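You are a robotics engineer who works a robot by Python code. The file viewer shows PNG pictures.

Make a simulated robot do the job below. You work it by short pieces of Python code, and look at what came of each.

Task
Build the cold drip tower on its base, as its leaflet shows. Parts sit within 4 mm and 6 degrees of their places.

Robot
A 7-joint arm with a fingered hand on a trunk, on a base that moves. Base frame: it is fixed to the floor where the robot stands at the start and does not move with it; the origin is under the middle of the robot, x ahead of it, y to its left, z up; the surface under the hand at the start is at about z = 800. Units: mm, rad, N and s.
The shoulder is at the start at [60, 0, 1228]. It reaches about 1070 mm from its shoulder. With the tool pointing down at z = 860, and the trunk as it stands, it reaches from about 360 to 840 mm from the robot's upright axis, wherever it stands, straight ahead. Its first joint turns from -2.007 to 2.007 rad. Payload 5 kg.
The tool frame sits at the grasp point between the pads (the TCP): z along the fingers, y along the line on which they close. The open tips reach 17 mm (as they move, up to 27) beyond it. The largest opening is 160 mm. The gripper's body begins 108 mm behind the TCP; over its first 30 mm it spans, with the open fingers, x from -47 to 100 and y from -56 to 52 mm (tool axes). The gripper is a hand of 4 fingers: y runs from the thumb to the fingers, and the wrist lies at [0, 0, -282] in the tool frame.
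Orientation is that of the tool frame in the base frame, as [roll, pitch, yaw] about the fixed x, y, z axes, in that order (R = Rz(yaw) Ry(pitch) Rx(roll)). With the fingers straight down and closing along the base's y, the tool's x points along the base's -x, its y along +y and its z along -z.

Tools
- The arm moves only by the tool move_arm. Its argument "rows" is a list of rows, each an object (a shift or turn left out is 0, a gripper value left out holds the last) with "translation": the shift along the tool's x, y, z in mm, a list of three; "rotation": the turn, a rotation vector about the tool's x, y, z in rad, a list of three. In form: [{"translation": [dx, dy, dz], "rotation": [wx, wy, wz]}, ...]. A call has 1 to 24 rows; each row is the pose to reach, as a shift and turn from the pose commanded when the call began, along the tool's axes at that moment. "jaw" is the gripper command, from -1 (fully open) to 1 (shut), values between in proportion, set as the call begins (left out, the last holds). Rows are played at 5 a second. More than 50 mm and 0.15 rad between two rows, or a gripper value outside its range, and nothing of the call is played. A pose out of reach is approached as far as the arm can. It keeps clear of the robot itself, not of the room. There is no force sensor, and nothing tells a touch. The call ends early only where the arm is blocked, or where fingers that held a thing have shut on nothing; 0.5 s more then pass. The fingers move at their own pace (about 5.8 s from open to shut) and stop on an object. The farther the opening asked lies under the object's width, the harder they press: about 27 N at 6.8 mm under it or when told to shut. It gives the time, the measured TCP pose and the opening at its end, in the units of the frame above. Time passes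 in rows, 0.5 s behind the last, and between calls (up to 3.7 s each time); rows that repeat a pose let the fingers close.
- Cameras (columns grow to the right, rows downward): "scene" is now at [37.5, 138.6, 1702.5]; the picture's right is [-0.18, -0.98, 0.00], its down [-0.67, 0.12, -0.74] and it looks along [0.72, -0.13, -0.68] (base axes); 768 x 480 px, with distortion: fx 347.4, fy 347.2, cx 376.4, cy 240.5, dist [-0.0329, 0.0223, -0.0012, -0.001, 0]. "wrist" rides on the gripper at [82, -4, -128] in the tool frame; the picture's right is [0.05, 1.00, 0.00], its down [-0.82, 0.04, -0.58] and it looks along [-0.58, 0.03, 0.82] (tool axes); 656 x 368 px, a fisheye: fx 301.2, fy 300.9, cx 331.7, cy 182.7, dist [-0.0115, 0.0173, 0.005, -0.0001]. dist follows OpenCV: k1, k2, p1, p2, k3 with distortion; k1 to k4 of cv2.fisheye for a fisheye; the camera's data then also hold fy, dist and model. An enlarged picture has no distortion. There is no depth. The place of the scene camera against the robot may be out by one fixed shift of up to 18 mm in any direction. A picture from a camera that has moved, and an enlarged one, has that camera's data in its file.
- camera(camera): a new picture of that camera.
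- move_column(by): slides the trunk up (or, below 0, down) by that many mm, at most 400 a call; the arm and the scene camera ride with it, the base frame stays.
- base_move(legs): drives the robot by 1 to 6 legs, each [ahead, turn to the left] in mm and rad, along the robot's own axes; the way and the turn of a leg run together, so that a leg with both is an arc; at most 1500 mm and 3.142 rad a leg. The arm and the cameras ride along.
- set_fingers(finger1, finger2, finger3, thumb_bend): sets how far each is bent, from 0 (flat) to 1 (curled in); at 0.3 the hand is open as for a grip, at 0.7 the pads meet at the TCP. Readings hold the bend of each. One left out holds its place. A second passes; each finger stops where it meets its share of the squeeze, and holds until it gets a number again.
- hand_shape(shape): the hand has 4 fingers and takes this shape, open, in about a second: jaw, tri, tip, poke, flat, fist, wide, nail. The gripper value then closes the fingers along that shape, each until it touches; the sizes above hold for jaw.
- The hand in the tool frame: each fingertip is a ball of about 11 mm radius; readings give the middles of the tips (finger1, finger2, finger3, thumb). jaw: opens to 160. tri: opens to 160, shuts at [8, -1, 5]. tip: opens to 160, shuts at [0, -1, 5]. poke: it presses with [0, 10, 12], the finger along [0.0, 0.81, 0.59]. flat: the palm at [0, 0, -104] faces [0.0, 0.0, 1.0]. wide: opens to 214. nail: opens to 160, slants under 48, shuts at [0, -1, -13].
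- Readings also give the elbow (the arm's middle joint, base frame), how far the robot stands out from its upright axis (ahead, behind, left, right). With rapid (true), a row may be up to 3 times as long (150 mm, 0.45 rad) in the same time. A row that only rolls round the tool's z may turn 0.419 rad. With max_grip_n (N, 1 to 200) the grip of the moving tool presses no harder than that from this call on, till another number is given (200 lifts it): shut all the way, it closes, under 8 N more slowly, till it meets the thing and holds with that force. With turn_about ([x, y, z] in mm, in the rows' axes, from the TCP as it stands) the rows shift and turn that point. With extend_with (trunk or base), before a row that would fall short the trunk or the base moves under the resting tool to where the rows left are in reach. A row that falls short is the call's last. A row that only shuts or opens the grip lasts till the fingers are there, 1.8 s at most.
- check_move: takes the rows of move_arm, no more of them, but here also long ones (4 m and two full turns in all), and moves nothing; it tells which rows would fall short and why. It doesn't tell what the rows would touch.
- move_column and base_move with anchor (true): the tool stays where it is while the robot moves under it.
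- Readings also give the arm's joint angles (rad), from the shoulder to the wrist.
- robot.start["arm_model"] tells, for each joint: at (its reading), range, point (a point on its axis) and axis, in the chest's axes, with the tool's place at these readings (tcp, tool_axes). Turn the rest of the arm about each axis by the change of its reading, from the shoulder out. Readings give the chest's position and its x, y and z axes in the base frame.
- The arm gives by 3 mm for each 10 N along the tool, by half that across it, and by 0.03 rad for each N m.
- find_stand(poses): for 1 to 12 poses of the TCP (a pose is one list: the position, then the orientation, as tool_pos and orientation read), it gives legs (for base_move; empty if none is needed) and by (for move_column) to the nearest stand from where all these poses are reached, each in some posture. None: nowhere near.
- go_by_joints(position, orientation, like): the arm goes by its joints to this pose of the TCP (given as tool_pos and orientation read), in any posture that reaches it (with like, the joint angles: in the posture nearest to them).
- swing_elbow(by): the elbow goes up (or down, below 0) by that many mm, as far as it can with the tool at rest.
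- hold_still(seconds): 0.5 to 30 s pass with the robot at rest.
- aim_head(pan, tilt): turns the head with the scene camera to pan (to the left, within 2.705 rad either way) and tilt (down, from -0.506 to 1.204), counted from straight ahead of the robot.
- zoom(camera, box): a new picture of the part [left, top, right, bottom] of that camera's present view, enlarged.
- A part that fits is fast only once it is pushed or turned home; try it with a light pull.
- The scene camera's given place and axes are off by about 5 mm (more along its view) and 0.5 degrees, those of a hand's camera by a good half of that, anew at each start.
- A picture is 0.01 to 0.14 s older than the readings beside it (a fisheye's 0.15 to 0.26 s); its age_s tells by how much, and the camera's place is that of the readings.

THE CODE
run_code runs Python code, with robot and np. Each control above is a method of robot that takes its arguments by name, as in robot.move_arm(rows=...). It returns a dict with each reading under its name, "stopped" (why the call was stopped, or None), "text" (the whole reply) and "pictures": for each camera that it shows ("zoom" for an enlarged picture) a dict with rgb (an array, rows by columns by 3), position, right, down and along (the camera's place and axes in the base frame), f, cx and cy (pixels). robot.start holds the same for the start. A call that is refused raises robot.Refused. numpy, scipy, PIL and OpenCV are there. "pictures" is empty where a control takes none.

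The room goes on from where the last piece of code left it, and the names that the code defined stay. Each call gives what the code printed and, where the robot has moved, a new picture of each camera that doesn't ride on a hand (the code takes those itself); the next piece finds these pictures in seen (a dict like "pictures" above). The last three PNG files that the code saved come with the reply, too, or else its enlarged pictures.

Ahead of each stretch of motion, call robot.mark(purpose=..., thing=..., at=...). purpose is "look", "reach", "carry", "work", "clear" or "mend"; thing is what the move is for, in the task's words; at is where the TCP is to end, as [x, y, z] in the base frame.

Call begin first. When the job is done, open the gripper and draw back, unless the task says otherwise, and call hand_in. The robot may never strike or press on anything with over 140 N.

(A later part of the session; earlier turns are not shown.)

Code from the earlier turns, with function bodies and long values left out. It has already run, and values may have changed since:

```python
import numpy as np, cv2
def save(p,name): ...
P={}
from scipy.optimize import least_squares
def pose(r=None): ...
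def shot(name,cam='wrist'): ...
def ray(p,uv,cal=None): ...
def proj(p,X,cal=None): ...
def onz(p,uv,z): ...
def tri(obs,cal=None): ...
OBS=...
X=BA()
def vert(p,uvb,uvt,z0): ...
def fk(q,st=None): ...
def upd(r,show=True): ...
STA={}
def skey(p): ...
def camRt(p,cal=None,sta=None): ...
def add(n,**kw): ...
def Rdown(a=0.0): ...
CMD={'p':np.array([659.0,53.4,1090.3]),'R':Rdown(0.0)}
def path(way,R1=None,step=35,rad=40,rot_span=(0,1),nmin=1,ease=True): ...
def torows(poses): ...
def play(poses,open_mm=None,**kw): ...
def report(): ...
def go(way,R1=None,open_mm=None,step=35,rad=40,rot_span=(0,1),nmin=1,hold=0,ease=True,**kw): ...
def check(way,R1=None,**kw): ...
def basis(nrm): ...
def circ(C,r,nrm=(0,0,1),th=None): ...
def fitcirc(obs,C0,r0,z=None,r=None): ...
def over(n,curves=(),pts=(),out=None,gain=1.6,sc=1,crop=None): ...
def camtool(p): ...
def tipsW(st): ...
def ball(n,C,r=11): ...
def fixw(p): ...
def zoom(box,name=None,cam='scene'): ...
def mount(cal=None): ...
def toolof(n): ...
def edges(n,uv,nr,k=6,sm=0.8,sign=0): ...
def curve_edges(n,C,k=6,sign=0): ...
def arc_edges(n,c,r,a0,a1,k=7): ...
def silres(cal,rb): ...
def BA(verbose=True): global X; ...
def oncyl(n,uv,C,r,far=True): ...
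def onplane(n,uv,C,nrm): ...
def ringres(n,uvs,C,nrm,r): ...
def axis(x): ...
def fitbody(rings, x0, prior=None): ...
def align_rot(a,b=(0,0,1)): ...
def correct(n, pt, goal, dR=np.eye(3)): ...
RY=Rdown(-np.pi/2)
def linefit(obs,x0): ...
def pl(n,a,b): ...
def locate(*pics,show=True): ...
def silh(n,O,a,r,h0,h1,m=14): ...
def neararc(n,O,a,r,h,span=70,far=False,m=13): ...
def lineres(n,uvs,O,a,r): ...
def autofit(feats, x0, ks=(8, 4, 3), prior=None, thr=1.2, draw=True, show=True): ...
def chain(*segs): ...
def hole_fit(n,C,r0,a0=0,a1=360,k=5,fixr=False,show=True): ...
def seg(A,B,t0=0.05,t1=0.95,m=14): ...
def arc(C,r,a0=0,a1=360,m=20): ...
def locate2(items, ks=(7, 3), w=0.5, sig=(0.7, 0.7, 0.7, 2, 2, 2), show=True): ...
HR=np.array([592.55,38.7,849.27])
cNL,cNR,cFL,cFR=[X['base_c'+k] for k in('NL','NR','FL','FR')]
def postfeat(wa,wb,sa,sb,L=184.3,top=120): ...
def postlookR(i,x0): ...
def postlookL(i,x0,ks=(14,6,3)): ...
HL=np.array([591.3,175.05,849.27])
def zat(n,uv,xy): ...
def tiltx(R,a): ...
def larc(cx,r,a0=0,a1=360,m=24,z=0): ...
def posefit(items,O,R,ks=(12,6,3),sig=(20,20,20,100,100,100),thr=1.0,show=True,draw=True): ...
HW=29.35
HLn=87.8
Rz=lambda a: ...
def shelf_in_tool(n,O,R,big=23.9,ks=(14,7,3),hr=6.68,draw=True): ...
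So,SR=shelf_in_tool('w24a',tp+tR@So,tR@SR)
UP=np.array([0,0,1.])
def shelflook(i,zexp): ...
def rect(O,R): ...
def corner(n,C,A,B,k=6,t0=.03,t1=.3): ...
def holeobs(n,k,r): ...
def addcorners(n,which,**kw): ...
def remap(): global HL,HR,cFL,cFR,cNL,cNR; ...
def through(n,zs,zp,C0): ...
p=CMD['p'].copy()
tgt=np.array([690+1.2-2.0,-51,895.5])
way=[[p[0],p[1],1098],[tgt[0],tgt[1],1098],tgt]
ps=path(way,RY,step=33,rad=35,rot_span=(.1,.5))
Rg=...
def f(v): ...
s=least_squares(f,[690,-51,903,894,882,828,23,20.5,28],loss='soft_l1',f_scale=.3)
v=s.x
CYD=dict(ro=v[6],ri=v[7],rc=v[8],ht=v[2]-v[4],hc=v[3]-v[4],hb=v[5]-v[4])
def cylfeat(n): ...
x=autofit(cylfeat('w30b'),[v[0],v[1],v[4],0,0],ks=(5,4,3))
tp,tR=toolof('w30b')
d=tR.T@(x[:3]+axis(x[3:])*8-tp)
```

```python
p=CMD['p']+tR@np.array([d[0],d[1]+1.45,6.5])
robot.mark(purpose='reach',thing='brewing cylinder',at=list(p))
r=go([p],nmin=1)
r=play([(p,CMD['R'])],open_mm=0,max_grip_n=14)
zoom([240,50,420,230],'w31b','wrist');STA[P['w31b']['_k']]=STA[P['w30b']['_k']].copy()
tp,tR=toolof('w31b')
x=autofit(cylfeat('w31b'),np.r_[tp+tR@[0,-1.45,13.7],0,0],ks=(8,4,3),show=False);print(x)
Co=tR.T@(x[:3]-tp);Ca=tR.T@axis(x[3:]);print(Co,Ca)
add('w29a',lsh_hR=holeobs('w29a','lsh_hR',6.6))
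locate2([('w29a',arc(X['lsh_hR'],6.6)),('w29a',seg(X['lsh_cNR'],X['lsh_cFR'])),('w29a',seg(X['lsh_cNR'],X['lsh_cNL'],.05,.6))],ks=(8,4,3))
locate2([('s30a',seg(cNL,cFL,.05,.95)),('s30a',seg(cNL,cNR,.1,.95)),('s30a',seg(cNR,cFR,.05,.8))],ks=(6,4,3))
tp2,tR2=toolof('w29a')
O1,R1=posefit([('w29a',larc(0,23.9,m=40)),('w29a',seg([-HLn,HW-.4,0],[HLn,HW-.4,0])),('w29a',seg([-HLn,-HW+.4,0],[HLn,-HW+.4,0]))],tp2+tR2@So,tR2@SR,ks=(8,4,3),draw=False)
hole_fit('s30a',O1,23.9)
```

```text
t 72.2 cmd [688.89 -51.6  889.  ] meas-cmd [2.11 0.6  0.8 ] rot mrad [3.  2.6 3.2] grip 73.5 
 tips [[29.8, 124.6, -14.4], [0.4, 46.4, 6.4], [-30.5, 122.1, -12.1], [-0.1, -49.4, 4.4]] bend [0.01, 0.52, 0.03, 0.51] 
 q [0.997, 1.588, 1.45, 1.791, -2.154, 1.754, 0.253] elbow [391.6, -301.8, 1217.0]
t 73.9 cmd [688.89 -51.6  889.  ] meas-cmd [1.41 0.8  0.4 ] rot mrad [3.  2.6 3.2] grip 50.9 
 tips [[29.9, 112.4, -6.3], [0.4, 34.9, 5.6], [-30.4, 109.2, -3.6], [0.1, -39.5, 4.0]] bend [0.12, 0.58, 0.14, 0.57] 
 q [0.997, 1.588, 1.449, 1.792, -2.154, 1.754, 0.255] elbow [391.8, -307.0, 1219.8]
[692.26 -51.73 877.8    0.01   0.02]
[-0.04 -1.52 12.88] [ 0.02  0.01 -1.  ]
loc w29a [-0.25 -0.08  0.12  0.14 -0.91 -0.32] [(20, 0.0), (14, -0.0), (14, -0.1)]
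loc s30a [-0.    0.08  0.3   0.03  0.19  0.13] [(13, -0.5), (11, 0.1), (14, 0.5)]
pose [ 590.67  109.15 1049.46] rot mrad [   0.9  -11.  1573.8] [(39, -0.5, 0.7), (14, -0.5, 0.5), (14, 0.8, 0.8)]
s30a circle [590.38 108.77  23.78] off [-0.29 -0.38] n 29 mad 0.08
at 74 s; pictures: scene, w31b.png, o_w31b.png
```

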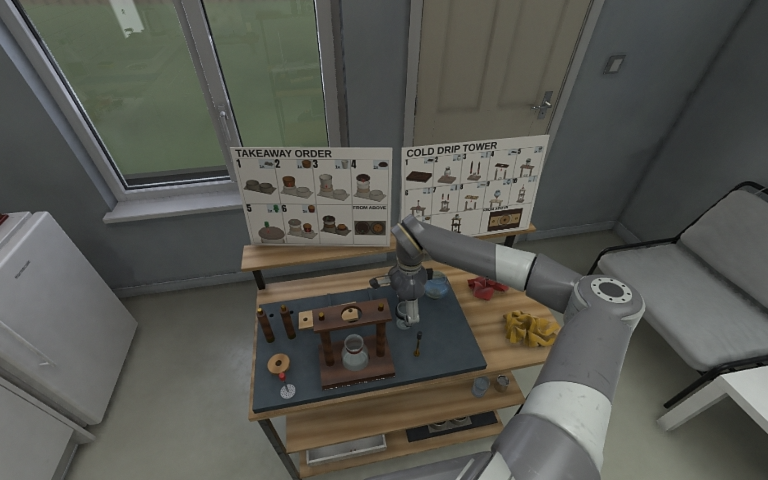

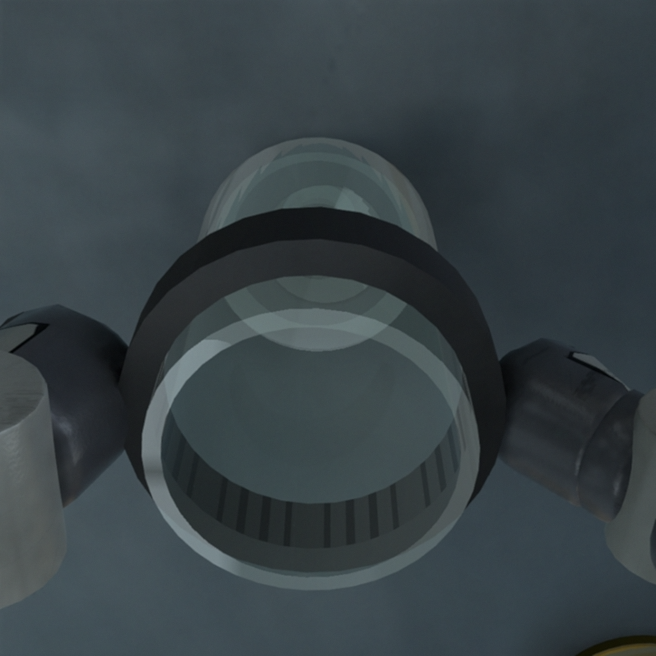

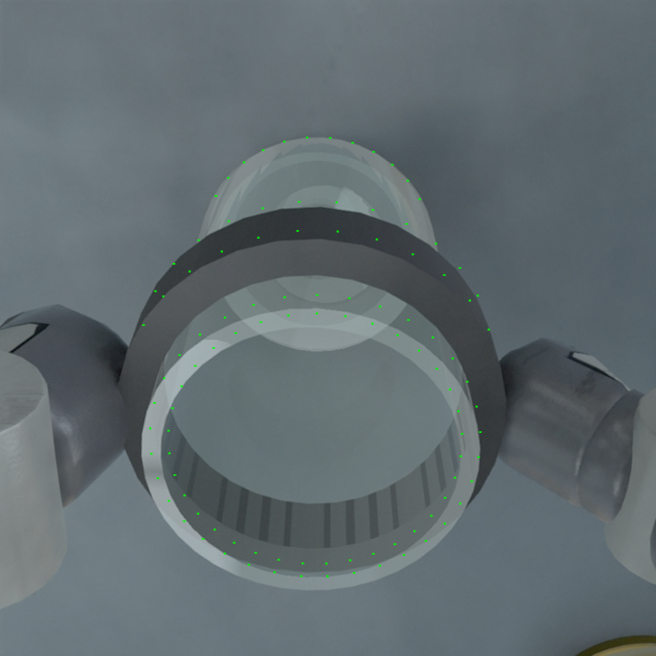

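```python
def cylseed(n,outer,inner,ctop,cbot,bot):
    D=CYD;tp,tR=toolof(n)
    x,e=fitbody([(n,outer,D['ht'],D['ro']),(n,inner,D['ht'],D['ri']),(n,ctop,D['hc'],D['rc']),(n,cbot,0,D['rc']),(n,bot,D['hb'],D['ro'])],np.r_[tp+tR@[0,-1.45,13.7],0,0])
    x=autofit(cylfeat(n),x,ks=(5,4,3),show=False);print(x[:3],x[3:]*1000);return x
x=cylseed('w31b',[(141,447),(480,447),(314,309),(312,590)],[(161,447),(461,447),(314,327),(312,577)],[(316,239)],[(317,207)],[(320,137)])
Co=tR.T@(x[:3]-tp);Ca=tR.T@axis(x[3:]);print(Co,Ca*1000)
SH=np.array([590.6,108.8,1049.3])
p=CMD['p'].copy();pt=np.array([SH[0]+1.5-3.5,SH[1]+0.5,1126])
robot.mark(purpose='carry',thing='brewing cylinder',at=[pt[0],pt[1],1062])
ps=chain(dict(way=[p+[0,0,5]],ease=False),dict(way=[p+[0,0,25]],step=11,ease=False),dict(way=[[p[0],p[1],1172],[pt[0],pt[1],1172],pt],step=35,rad=45))
print(len(ps));r=play(ps+[ps[-1]])
zoom([190,0,470,280],'w32a','wrist');zoom([240,50,420,230],'w32b','wrist');zoom([290,260,418,390],'s32a');zoom([305,270,401,340],'s32b')
```

```text
[691.84 -51.45 881.27] [-2.41  3.67]
[ 0.24 -1.94  9.41] [   4.83   -2.74 -999.98]
21
t 78.8 cmd [ 588.6  109.3 1126. ] meas-cmd [ 0.1 -2.1  1.2] rot mrad [3.  2.6 3.2] grip 51.2 
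 tips [[30.0, 98.4, 3.3], [0.4, 34.9, 5.6], [-29.3, 94.8, 4.9], [0.3, -37.8, 3.6]] bend [0.23, 0.58, 0.26, 0.57] 
 q [0.831, 1.29, 1.845, 1.998, -1.908, 2.087, 0.517] elbow [425.8, -247.5, 1344.3]
at 79 s; pictures: scene, w32b.png, s32a.png, s32b.png
```

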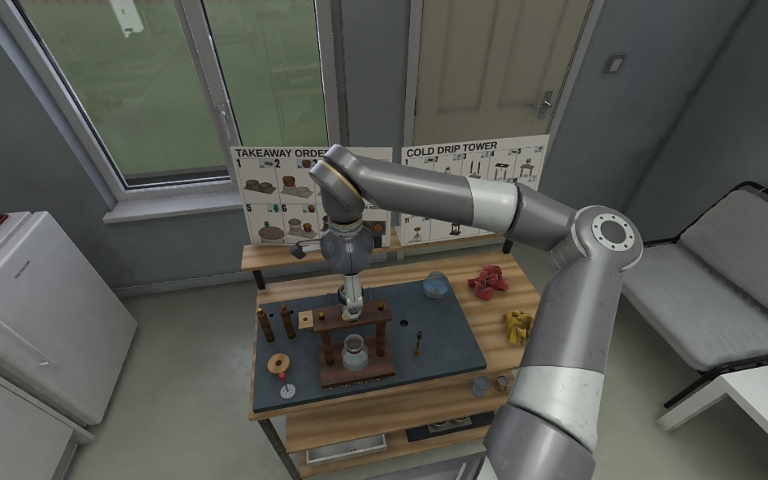

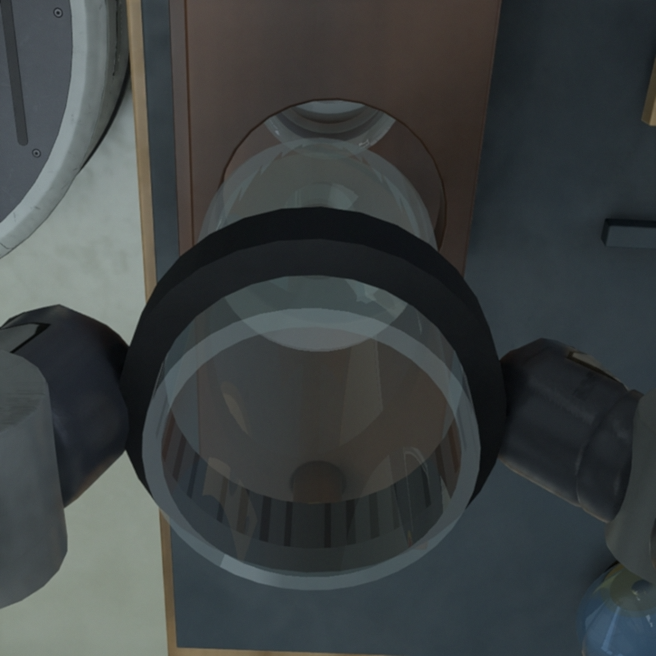

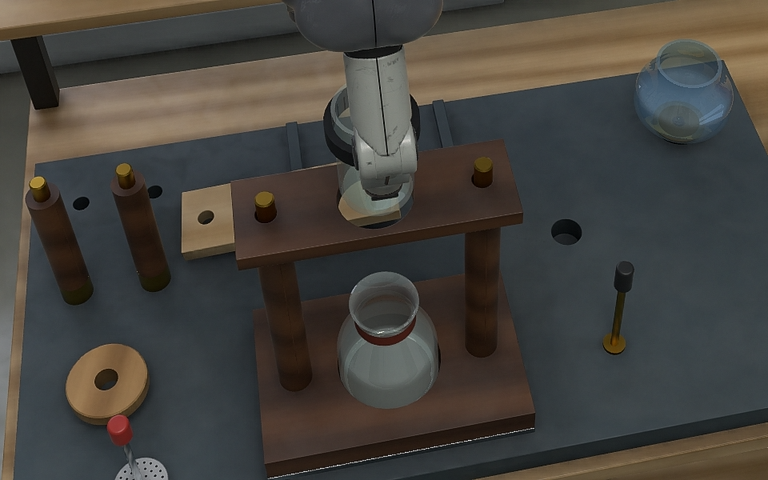

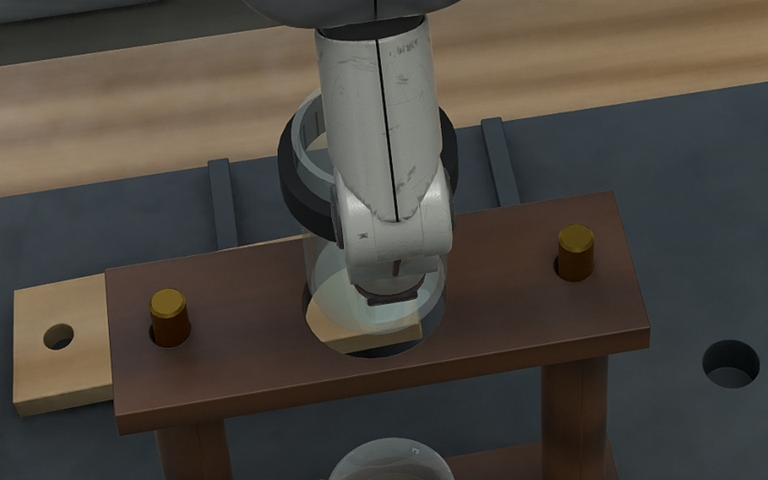

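```python
SA=np.arctan2(*(HL-HR)[1::-1]);SRz=Rz(SA)
def shedge(s,t0=.05,t1=.95,O=None,w=HW): O=SH if O is None else O;return O+seg([-HLn,s*w,0],[HLn,s*w,0],t0,t1)@SRz.T
def cyllook(i,ks=(16,8,4)):
    wa,wb,sa,sb=['%s%d%s'%(c,i,l) for c,l in('wa','wb','sa','sb')]
    locate2([(wa,shedge(-1,.58,.85)),(wa,arc(SH,23.8,20,160))],ks=ks,sig=(2,2,2,3,3,3))
    locate2([(wb,shedge(-1,.55,.72)),(wb,shedge(1,.55,.72)),(wb,arc(SH,23.8,10,150,30),1.5),(wa,arc(SH+SRz@[68,0,15.5]+[0.3,-.5,0],5.0),.5)],ks=(5,3),sig=(2,2,2,3,3,3))
    tp,tR=toolof(wb);a=tR@Ca
    x=autofit(cylfeat(wb),np.r_[tp+tR@Co,a[:2]/a[2]],ks=(4,3),show=False,draw=False);a=axis(x[3:])
    print('tool',tp,'foot-hole',x[:3]+a*CYD['hb']-SH,'slope',x[3:]*1000)
    locate2([(sb,arc(SH,23.8,110,250)),(sb,SH+seg([HLn,-HW,0],[HLn,HW,0])@SRz.T),(sb,SH+seg([-HLn,-HW,0],[-HLn,HW,0])@SRz.T)],ks=(6,3))
    over(sb,[arc(SH,23.8,m=40),circ(x[:3]+a*CYD['hb'],23,a),neararc(sb,x[:3],a,27.94,0,100,m=30)],crop=[250,90,500,380],sc=2)
    over(wb,[arc(SH,23.8,m=60),circ(x[:3]+a*CYD['hb'],23,a),shedge(1),shedge(-1)])
    return x
x=cyllook(32)
```

```text
loc w32a [ 0.09  0.16  0.29 -0.12  0.13 -0.18] [(14, 0.0), (20, -0.0)]
loc w32b [ 0.28 -0.19  1.06 -0.24 -0.59  0.09] [(14, 0.3), (9, -0.2), (27, 0.0), (20, 0.6)]
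tool [ 589.88  106.37 1125.87] foot-hole [-2.63 -2.42 14.37] slope [0.23 4.64]
loc s32b [-0.05  0.08  1.52 -0.13  0.08  0.16] [(19, -0.1), (14, 0.5), (14, -0.2)]
at 79 s; pictures: o_s32b.png, o_w32b.png
```

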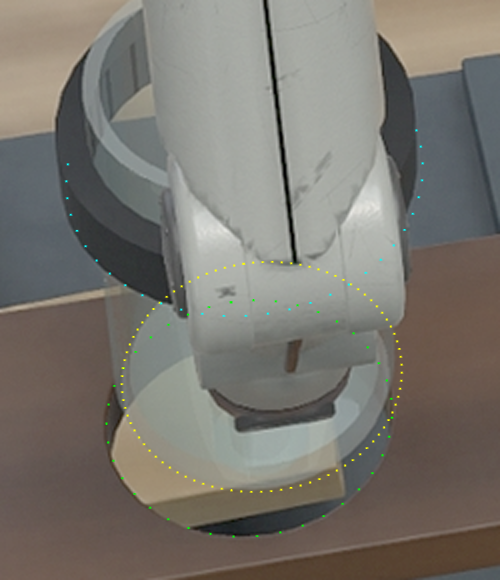

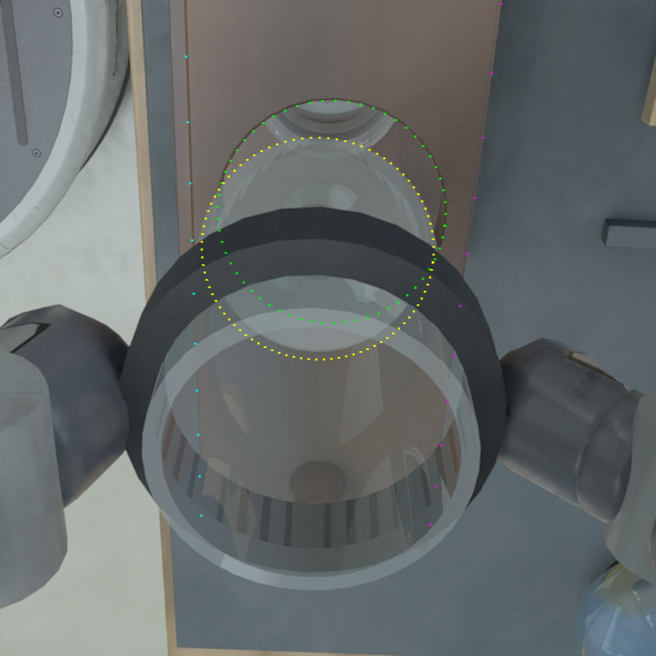

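```python
def jointcyl(wb,sb,x,sc=1.0,shift=0.0):
    D=CYD;O,a=x[:3],axis(x[3:])
    Ew=[]
    for ft in cylfeat(wb):
        e,s=curve_edges(wb,neararc(wb,O,a,ft[2]*sc,ft[3]*sc,ft[4],False,25),3);Ew.append((ft,e[s>1]))
    O2=O+[0,shift,0];Es=[]
    for r_,h0,h1 in [(D['rc'],2,10),(D['ro'],-50,-30)]:
        for c in silh(sb,O2,a,r_*sc,h0,h1):
            e,s=curve_edges(sb,c,4);Es.append((r_,e[s>.7]))
    def parts(v):
        O,a=v[:3],axis(v[3:5]);return [np.array(ringres(wb,e,O+a*ft[3]*v[5],a,ft[2]*v[5])) for ft,e in Ew]+[np.array(lineres(sb,e,O,a,r_*v[5]+v[6])) for r_,e in Es]
    s=least_squares(lambda v:np.concatenate(parts(v)),np.r_[x,sc,0],loss='cauchy',f_scale=.3,x_scale=[1,1,1,.01,.01,.01,1]);v=s.x
    print([(len(q),round(float(np.median(q)),2)) for q in parts(v) if len(q)]);a=axis(v[3:5])
    print('scale',v[5],v[6],'foot-hole',v[:3]+a*D['hb']*v[5]-SH,'slope',v[3:5]*1000);return v
v=jointcyl('w32b','s32b',x,shift=1.3)
tp,tR=toolof('w32b');print(tR.T@(v[:3]-tp))
```

```text
[(25, 0.01), (25, -0.07), (25, 0.09), (23, 0.05), (23, -0.11), (14, 0.06), (14, -0.05), (7, -0.24), (14, 0.05)]
scale 0.9890583521385472 0.3062231452247063 foot-hole [-2.64 -1.54 16.48] slope [-0.06  5.01]
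[ 1.14 -1.9   7.89]
at 79 s; pictures: none, as the robot has not moved
```

```python
for k in CYD: CYD[k]=float(CYD[k]*v[5])
Co=tR.T@(v[:3]-tp);Ca=tR.T@axis(v[3:5])
r=go([CMD['p']+[2.65,1.45,-12]],nmin=3,hold=1)
def cylpics(i): zoom([190,0,470,280],'w%da'%i,'wrist');zoom([240,50,420,230],'w%db'%i,'wrist');zoom([305,270,401,340],'s%db'%i)
cylpics(33);x=cyllook(33,ks=(8,4));v=jointcyl('w33b','s33b',x)
```

```text
t 79.9 cmd [ 591.25  110.75 1114.  ] meas-cmd [ 1.75  0.25 -0.6 ] rot mrad [3.  2.6 3.2] grip 51.2 
 tips [[30.0, 98.4, 3.3], [0.4, 34.9, 5.6], [-29.3, 94.8, 4.9], [0.3, -37.8, 3.6]] bend [0.23, 0.58, 0.26, 0.57] 
 q [0.82, 1.304, 1.82, 2.002, -1.918, 2.066, 0.532] elbow [425.7, -245.3, 1340.1]
loc w33a [-0.57  0.42  0.22 -0.21 -0.21 -0.12] [(14, 0.0), (20, -0.0)]
loc w33b [-0.36  0.82 -0.59 -0.15 -0.32 -5.69] [(14, 0.1), (14, 0.6), (30, 0.1), (13, 0.6)]
tool [ 592.87  110.12 1114.14] foot-hole [-0.07  2.54  4.83] slope [6.39 0.09]
loc s33b [-0.07  0.08  1.53 -0.13 -0.03  0.25] [(19, -0.0), (14, 0.6), (14, -0.2)]
[(24, -0.01), (25, -0.06), (25, 0.05), (22, 0.01), (24, 0.02), (10, -0.03), (14, 0.03), (4, -0.03), (14, -0.01)]
scale 1.011523189539442 -0.03520783642077062 foot-hole [-0.14  1.65  2.8 ] slope [7.61 1.86]
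at 80 s; pictures: scene, s33b.png, o_s33b.png, o_w33b.png
```

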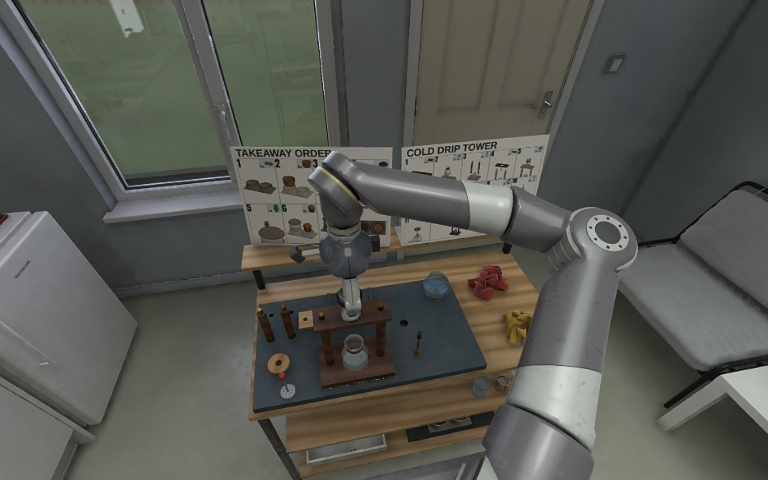

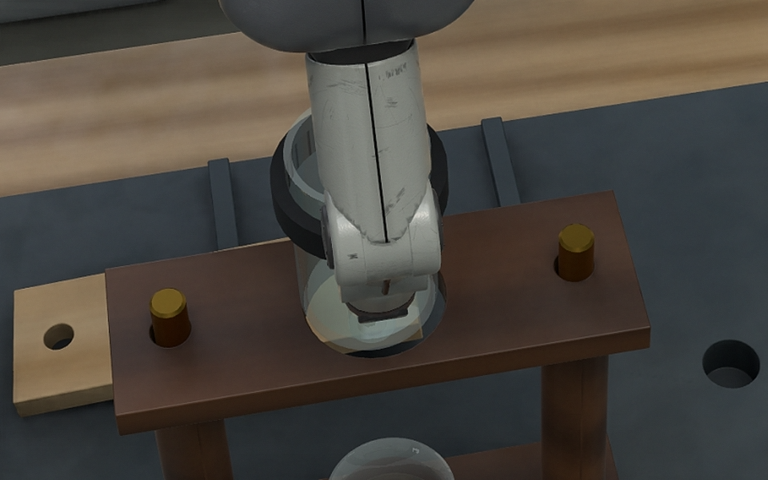

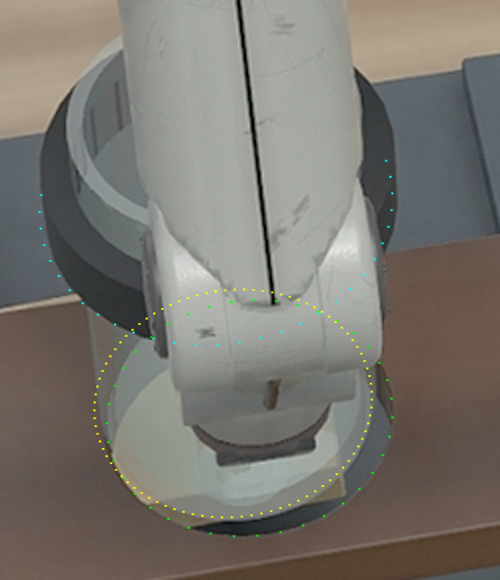

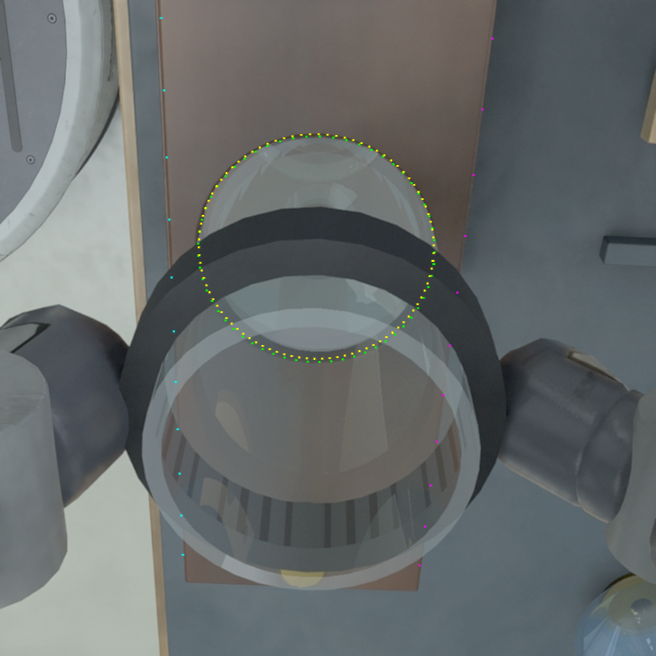

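```python
for k in CYD: CYD[k]=float(CYD[k]*v[5])
tp,tR=toolof('w33b');Co=tR.T@(v[:3]-tp);Ca=tR.T@axis(v[3:5]);print(Co)
r=go([CMD['p']+[0.1,-1.6,-0.3]],nmin=1,hold=1)
cylpics(34);x=cyllook(34,ks=(6,4));v=jointcyl('w34b','s34b',x)
err=v[:3]+axis(v[3:5])*CYD['hb']*v[5]-SH
if np.linalg.norm(err[:2])<0.7:
    p=CMD['p']-[err[0],err[1],0];D=v[2]-SH[2]-4.5;print(D)
    robot.mark(purpose='carry',thing='brewing cylinder',at=list(p-[0,0,D]))
    r=play([(p-[0,0,d],CMD['R']) for d in (1.5,4,7,11)])
    cylpics(35)
```

```text
[ 0.43 -1.96  9.25]
t 80.4 cmd [ 591.35  109.15 1113.7 ] meas-cmd [ 0.85  0.65 -0.2 ] rot mrad [3.  2.6 3.2] grip 51.2 
 tips [[30.0, 98.4, 3.3], [0.4, 34.9, 5.6], [-29.3, 94.8, 4.9], [0.3, -37.8, 3.6]] bend [0.23, 0.58, 0.26, 0.57] 
 q [0.824, 1.304, 1.82, 2.002, -1.918, 2.065, 0.531] elbow [428.3, -242.0, 1342.6]
loc w34a [ 0.64 -0.36 -0.21  0.17  0.12  0.34] [(14, -0.0), (20, 0.2)]
loc w34b [ 0.68  0.37 -1.38  0.02 -0.   -3.03] [(14, 0.3), (14, 0.5), (23, 0.1), (14, 0.3)]
tool [ 593.09  109.68 1114.66] foot-hole [-0.11  1.79  3.41] slope [ 9.94 -6.36]
loc s34b [-0.05  0.08  1.41 -0.14 -0.02  0.24] [(19, -0.1), (14, 0.5), (14, -0.2)]
[(24, 0.03), (25, -0.04), (25, 0.0), (22, 0.05), (22, -0.01), (14, 0.02), (14, -0.02), (2, -0.21)]
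scale 1.011735833071944 -0.3953216143276576 foot-hole [-0.19  0.99  1.24] slope [11.2  -6.81]
at 80 s; pictures: scene, s34b.png, o_s34b.png, o_w34b.png
```

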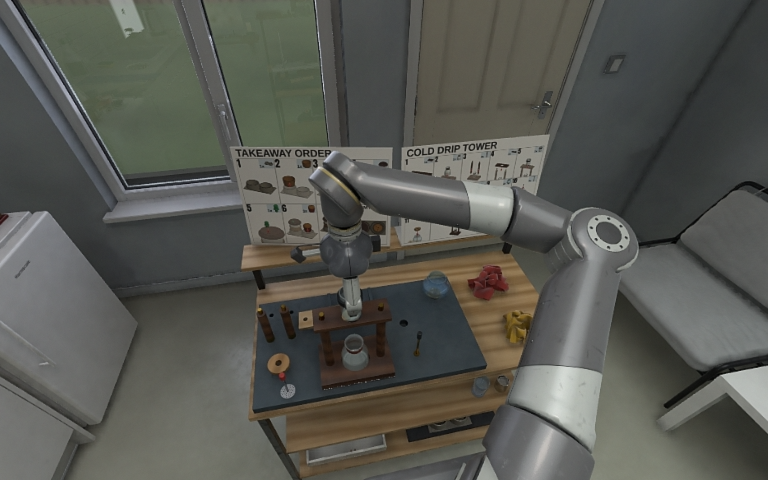

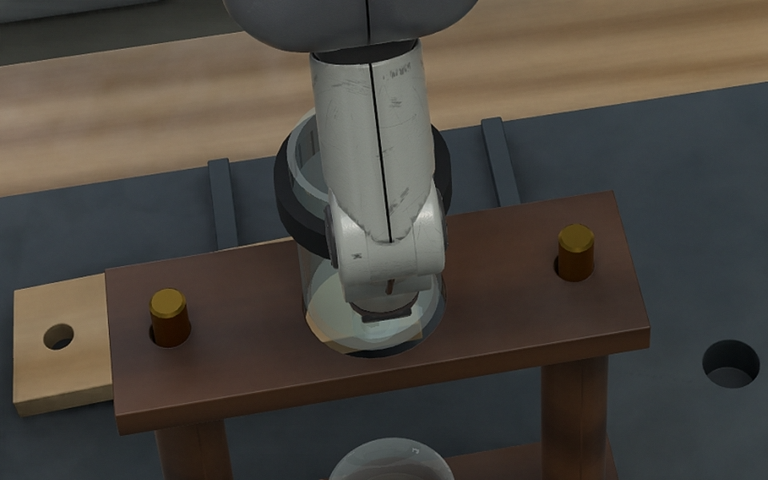

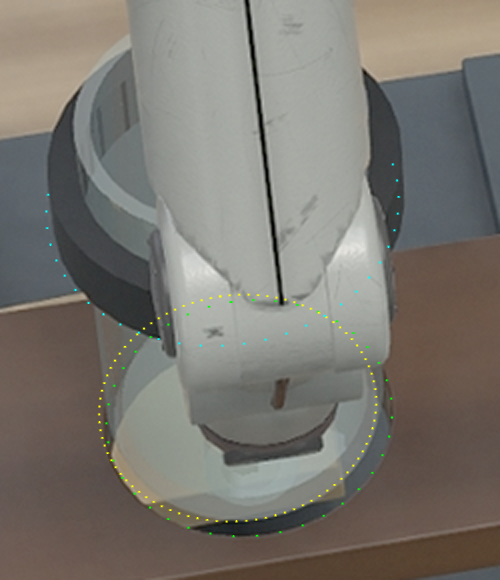

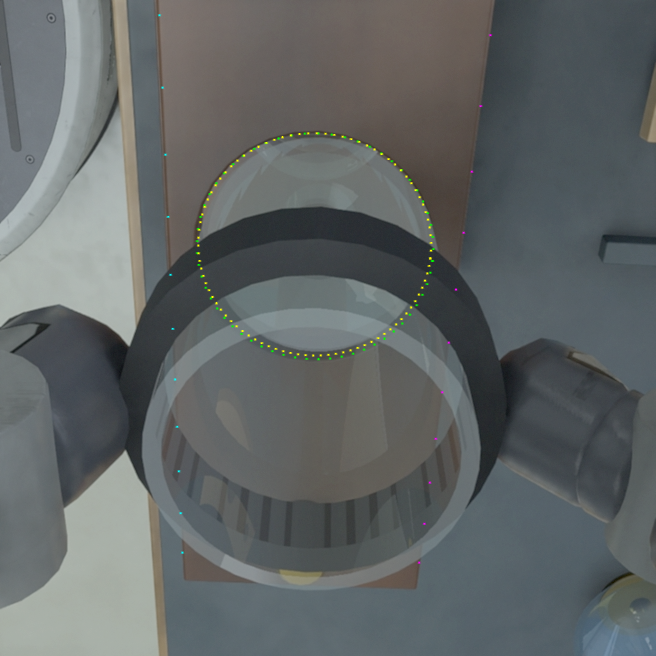

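```python
p=CMD['p']+[-0.55,-0.7,0]
robot.mark(purpose='carry',thing='brewing cylinder',at=list(p-[0,0,51]))
r=play([(p-[0,0,d],CMD['R']) for d in (0.3,1.5,3.5,6,9,13)])
cylpics(35)
```

```text
t 82.0 cmd [ 590.8   108.45 1100.7 ] meas-cmd [0.4  0.65 0.2 ] rot mrad [3.  2.6 3.2] grip 51.2 
 tips [[30.0, 98.4, 3.3], [0.4, 34.9, 5.6], [-29.3, 94.8, 4.9], [0.3, -37.8, 3.6]] bend [0.23, 0.58, 0.26, 0.57] 
 q [0.827, 1.319, 1.799, 2.019, -1.927, 2.042, 0.548] elbow [429.1, -246.6, 1331.3]
at 82 s; pictures: scene, w35a.png, w35b.png, s35b.png
```

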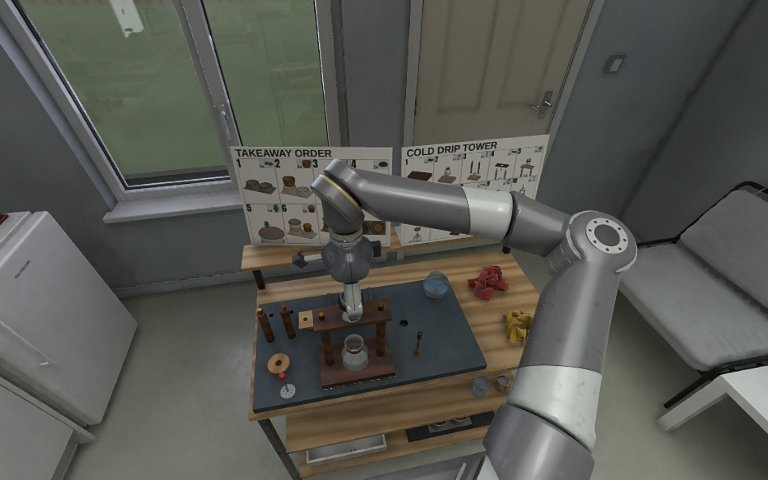

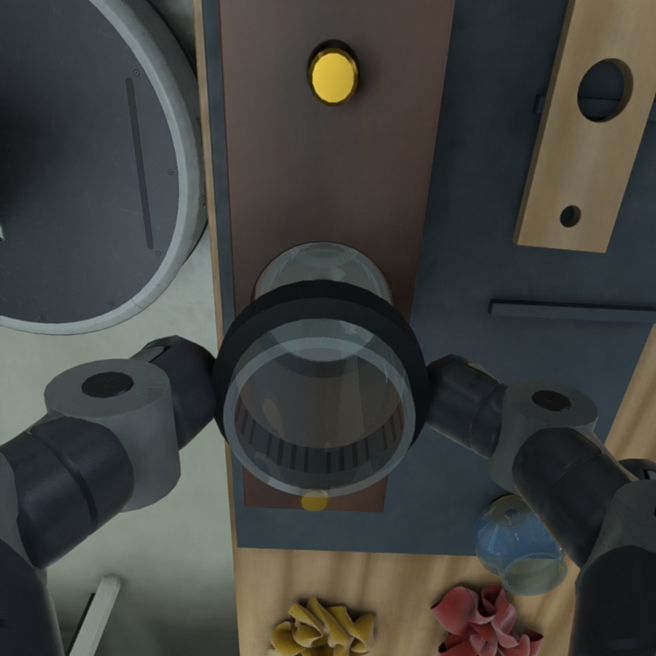

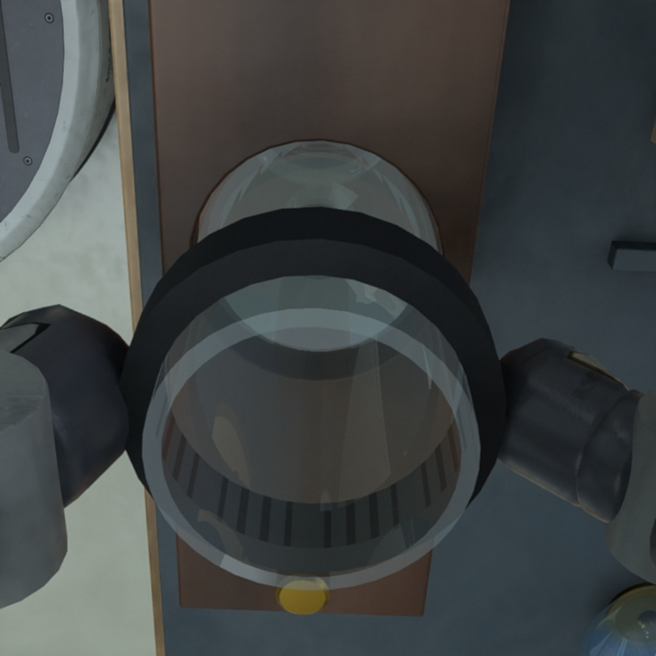

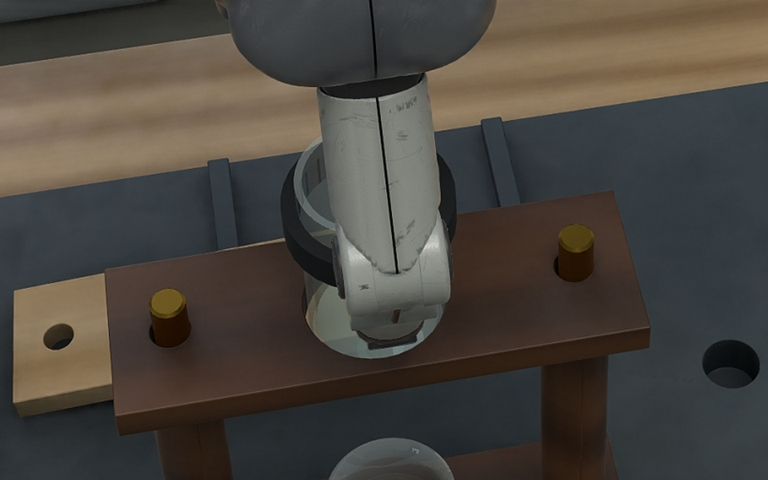

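```python
p=CMD['p'].copy()
r=play([(p-[0,0,d],CMD['R']) for d in (6,14,23,31,36,38.3)])
cylpics(36)
robot.mark(purpose='clear',thing='brewing cylinder',at=list(CMD['p']+[0,0,50]))
r=play([(CMD['p'].copy(),CMD['R'])],open_mm=66)
zoom([240,50,420,230],'w37b','wrist');zoom([305,270,401,340],'s37b');zoom([262,360,326,404],'s37f')
```

```text
t 83.4 cmd [ 590.8   108.45 1062.4 ] meas-cmd [ 1.1  -0.45  0.  ] rot mrad [1.  2.6 3.2] grip 51.2 
 tips [[30.0, 98.4, 3.3], [0.4, 34.9, 5.6], [-29.3, 94.8, 4.9], [0.3, -37.8, 3.6]] bend [0.23, 0.58, 0.26, 0.57] 
 q [0.826, 1.374, 1.745, 2.054, -1.974, 1.997, 0.588] elbow [433.2, -253.9, 1309.6]
t 84.9 cmd [ 590.8   108.45 1062.4 ] meas-cmd [ 1.2  -0.45  0.2 ] rot mrad [3.  2.6 3.2] grip 64.6 
 tips [[30.2, 121.1, -12.0], [0.4, 43.1, 6.2], [-30.4, 122.4, -14.3], [0.6, -44.5, 4.0]] bend [0.03, 0.54, 0.03, 0.54] 
 q [0.827, 1.374, 1.745, 2.054, -1.974, 1.997, 0.588] elbow [433.2, -253.9, 1309.6]
at 85 s; pictures: scene, w37b.png, s37b.png, s37f.png
```

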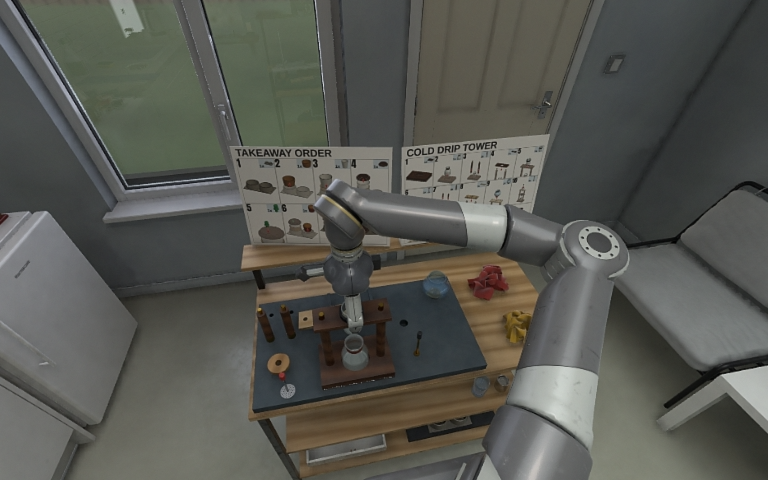

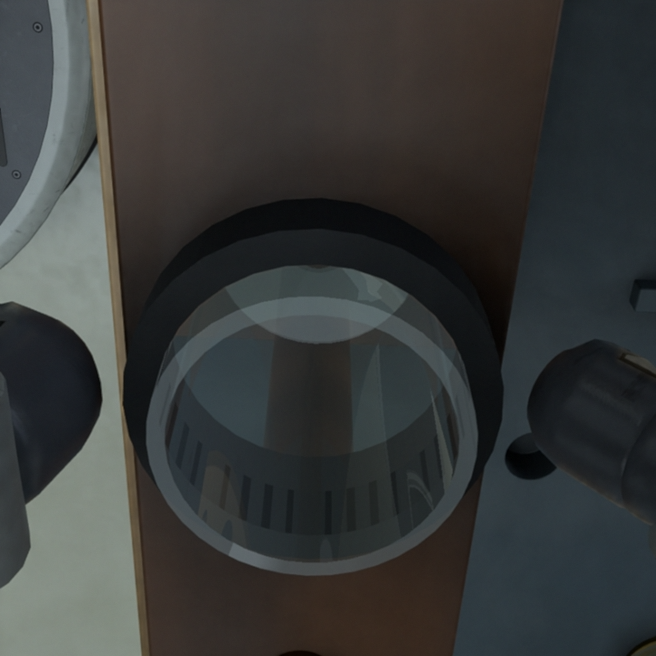

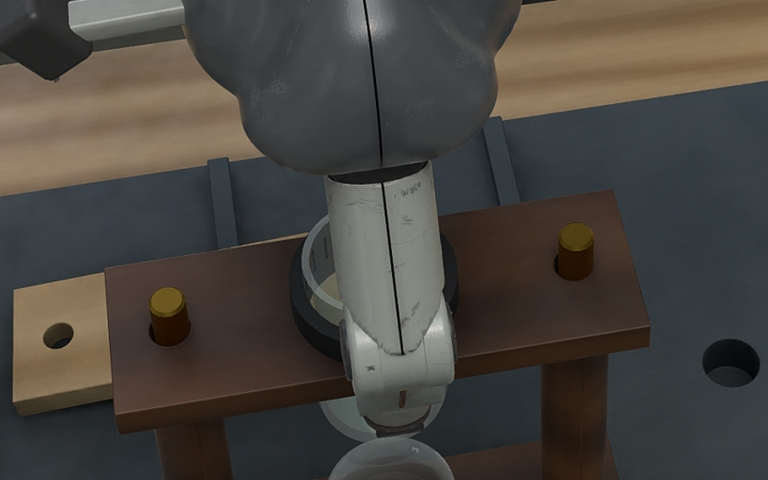

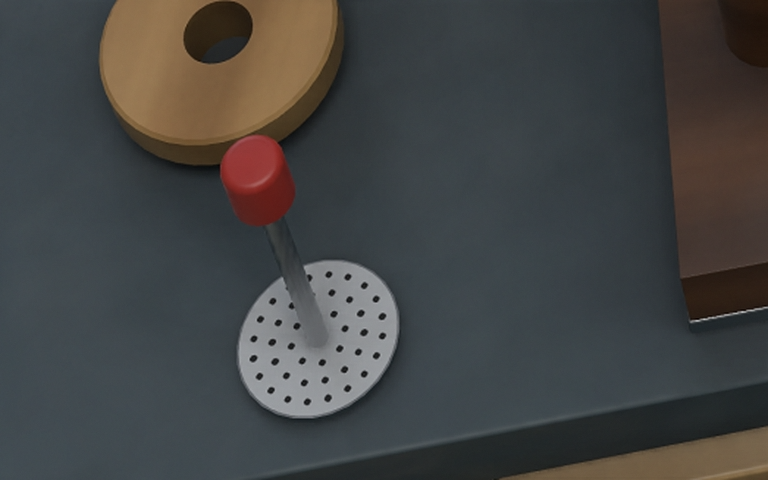

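```python
FD,FT=X['filter_disc'],X['filter_top'];print(FD,FT)
hole_fit('s37f',FD,19,k=8);hole_fit('w1e',FD,19,k=8)
print('knob r',lineres('s37f',[(222,175),(293,178)],FT,UP,0),'knob bottom',oncyl('s37f',(258,225),FT,7.7,far=False))
p=CMD['p'].copy();tgt=np.array([FT[0]+1.3-3.0,FT[1]+0.3,FT[2]+1.5])
way=[[p[0],p[1],1110],[tgt[0],tgt[1],1110],tgt]
robot.mark(purpose='reach',thing='filter',at=list(tgt))
check(way)
ps=path(way,step=32,rad=30);print(len(ps))
r=play(ps[:2])
r=play(ps[2:]+[ps[-1]]*2,open_mm=34)
zoom([215,20,445,250],'w38a','wrist');zoom([270,60,390,180],'w38b','wrist');zoom([245,330,373,410],'s38a')
```

```text
[543.39 290.36 824.91] [543.92 290.18 911.17]
s37f circle [543.32 290.53  18.88] off [-0.07  0.17] n 29 mad 0.04
w1e circle [543.78 290.13  18.79] off [ 0.39 -0.23] n 29 mad 0.04
knob r [np.float64(6.858526536615126), np.float64(6.703810419096582)] knob bottom [536.32 291.43 897.22]
every row is in reach
fingertips at the last pose, as now bent (base frame): [[664.0, 321.0, 925.0], [586.0, 291.0, 907.0], [666.0, 261.0, 927.0], [498.0, 291.0, 909.0]]
17
t 85.8 cmd [ 590.66  108.98 1091.82] meas-cmd [ 0.94  3.32 -1.02] rot mrad [3.  2.6 3.2] grip 64.6 
 tips [[29.5, 122.3, -11.1], [0.4, 43.1, 6.2], [-30.0, 123.5, -15.6], [0.6, -44.5, 4.0]] bend [0.03, 0.54, 0.02, 0.54] 
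 q [0.819, 1.337, 1.792, 2.026, -1.946, 2.04, 0.562] elbow [434.3, -246.9, 1325.4]
t 89.3 cmd [542.22 290.48 912.67] meas-cmd [2.08 1.12 0.43] rot mrad [1.  2.6 3.2] grip 32.5 
 tips [[29.7, 122.3, -13.5], [0.0, 27.0, 6.2], [-30.5, 125.3, -14.9], [-0.8, -30.5, 3.7]] bend [0.02, 0.62, 0.02, 0.62] 
 q [0.367, 1.578, 1.496, 1.981, -2.176, 1.819, 1.042] elbow [523.5, -98.8, 1223.4]
at 89 s; pictures: scene, w38a.png, w38b.png, s38a.png
```

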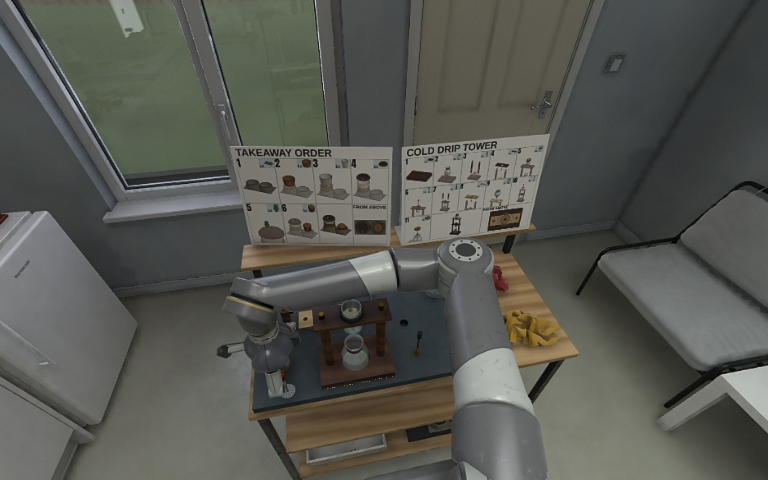

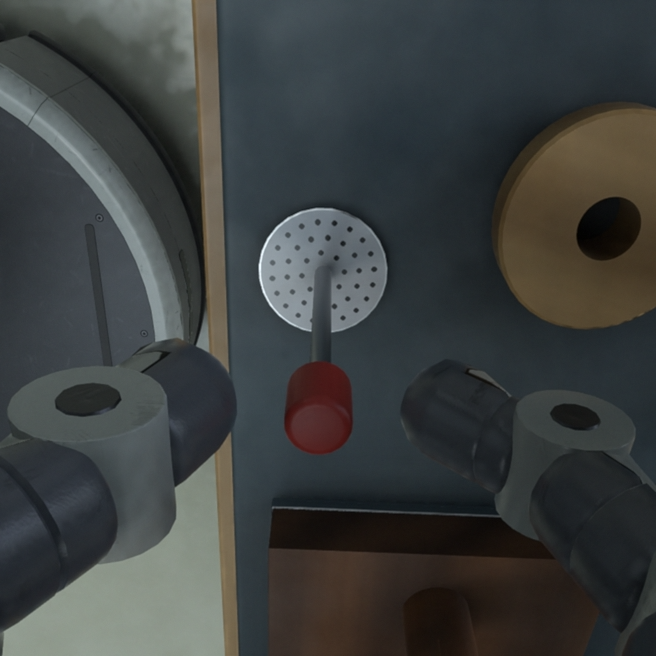

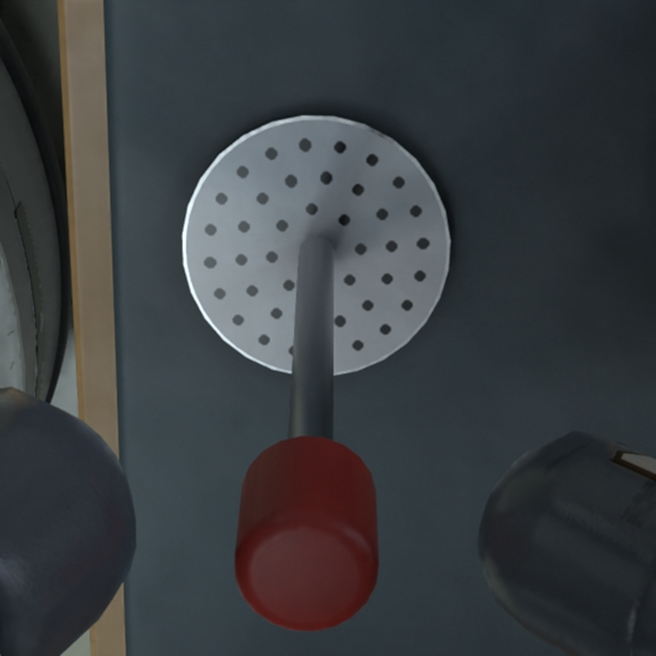

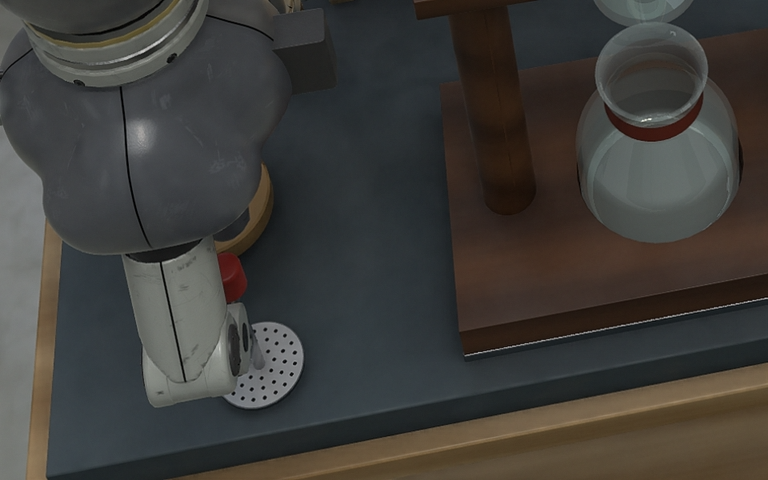

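```python
add('w38a',base_cNL=(269,548));add('w38b',filter_disc=(316.5,249),filter_top=(307,578));locate('w38a','w38b')
locate2([('w38b',arc([543.45,290.4,824.7],18.85,-60,240,30)),('w38a',seg(cNL,cFL,.02,.65)),('w38a',seg(cNL,cNR,.02,.3))],ks=(6,3),sig=(2,2,2,2,2,2))
def filtfeat(n): return [(n,'near',18.85,0,150),(n,'side',2.45,25,65),(n,'side',6.8,74,84),(n,'far',6.6,85.0,70)]
x=autofit(filtfeat('w38b'),[543.45,290.4,824.7,0,0],prior=lambda x:np.r_[x[3:5]*2000],ks=(9,5,3))
tp,tR=toolof('w38b');d=tR.T@(x[:3]+axis(x[3:])*82-tp);print(tp,d)
print(zat('w38b',(307,578),x[:3]),oncyl('w38b',(308,436),x[:3],6.7,far=False))
```

```text
locate ('w38a', 'w38b') [ 0.93 -2.98  1.68 -6.74 -4.12 -2.89] [-0.2  0.4 -1.5  1.6  1.1 -1.3]
loc w38b [ -0.07 -10.08   2.13 -35.97   0.51  -4.35] [(30, 0.3), (14, -0.3), (13, 0.4)]
  ('w38b', 'near', 18.85, 0, 150) 30 med -0.02 mad 0.05
  ('w38b', 'side', 2.45, 25, 65) 18 med -0.02 mad 0.03
  ('w38b', 'side', 6.8, 74, 84) 15 med 0.15 mad 0.01
  ('w38b', 'far', 6.6, 85.0, 70) 0 med 0.00 mad 0.00
fit [543.45 290.74 825.75] slope mrad [0. 0.]
[544.84 293.42 908.12] [-2.65 -1.4   0.46]
[543.43 290.74 907.24] [542.95 297.43 891.01]
at 89 s; pictures: o_w38b.png
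```

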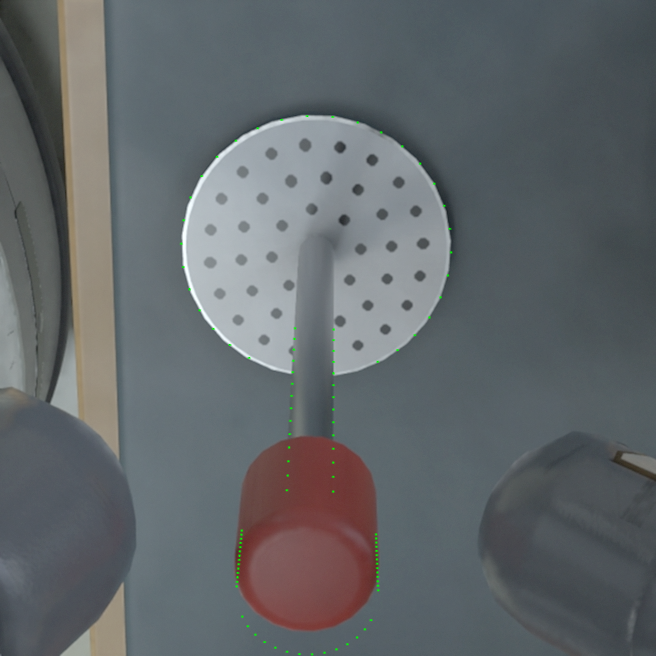

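```python
STA[P['w38b']['_k']]=np.zeros(6)
over('w38a',[arc([543.45,290.4,824.7],18.85,m=40),seg(cNL,cFL,0,1,30),seg(cNL-[0,0,27],cFL-[0,0,27],0,1,30),seg(cNL,cNR,0,1,30),arc(HL,11.85),arc(FT,5),arc([543.6,290.3,895],6.8)])
print(proj('w38a',cNL),proj('w38b',FD),proj('w38b',FT),toolof('w38b')[0])
print(hole_fit('w38b',FD,18.85,k=10))
print(tri([('w38b',(307,578)),('s37f',(252.5,161))]),tri([('w38b',(316.5,249)),('s37f',(318,339))]))
```

```text
[269.08 544.27] [314.22 243.88] [311.46 557.18] [545.01 290.87 912.85]
w38b circle [543.67 289.21  19.22] off [ 0.27 -1.16] n 29 mad 0.01
[543.67 289.21  19.22]
(array([543.25, 289.59, 913.61]), array([0.39, 0.39])) (array([543.36, 290.14, 825.19]), array([0.55, 0.55]))
at 89 s; pictures: o_w38a.png
```

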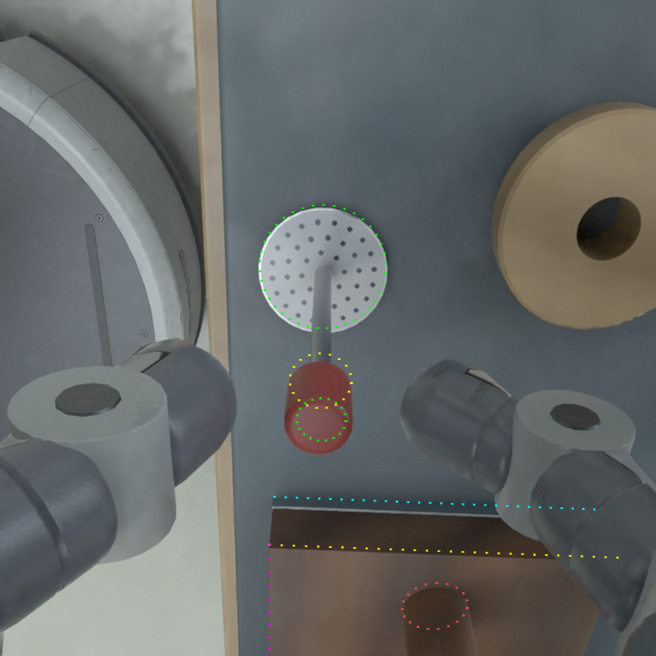

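```python
for k in ['base_cNL','filter_disc','filter_top']: OBS[k]=[o for o in OBS[k] if not o[0].startswith('w38')]
p=CMD['p']+[0,-1.3,1.4]
robot.mark(purpose='reach',thing='filter',at=list(p))
r=play([(p,CMD['R'])]*5,open_mm=0,max_grip_n=10)
zoom([270,60,390,180],'w39b','wrist');zoom([262,360,326,404],'s39f')
```

```text
t 90.8 cmd [542.22 289.18 914.07] meas-cmd [ 2.98  0.72 -0.07] rot mrad [3.  2.6 3.2] grip 10.4 
 tips [[30.2, 117.9, -9.5], [0.1, 15.3, 5.7], [-29.3, 118.7, -10.1], [0.1, -16.2, 3.3]] bend [0.07, 0.68, 0.07, 0.68] 
 q [0.37, 1.576, 1.497, 1.986, -2.175, 1.819, 1.042] elbow [522.3, -101.9, 1224.0]
at 91 s; pictures: scene, w39b.png, s39f.png
```

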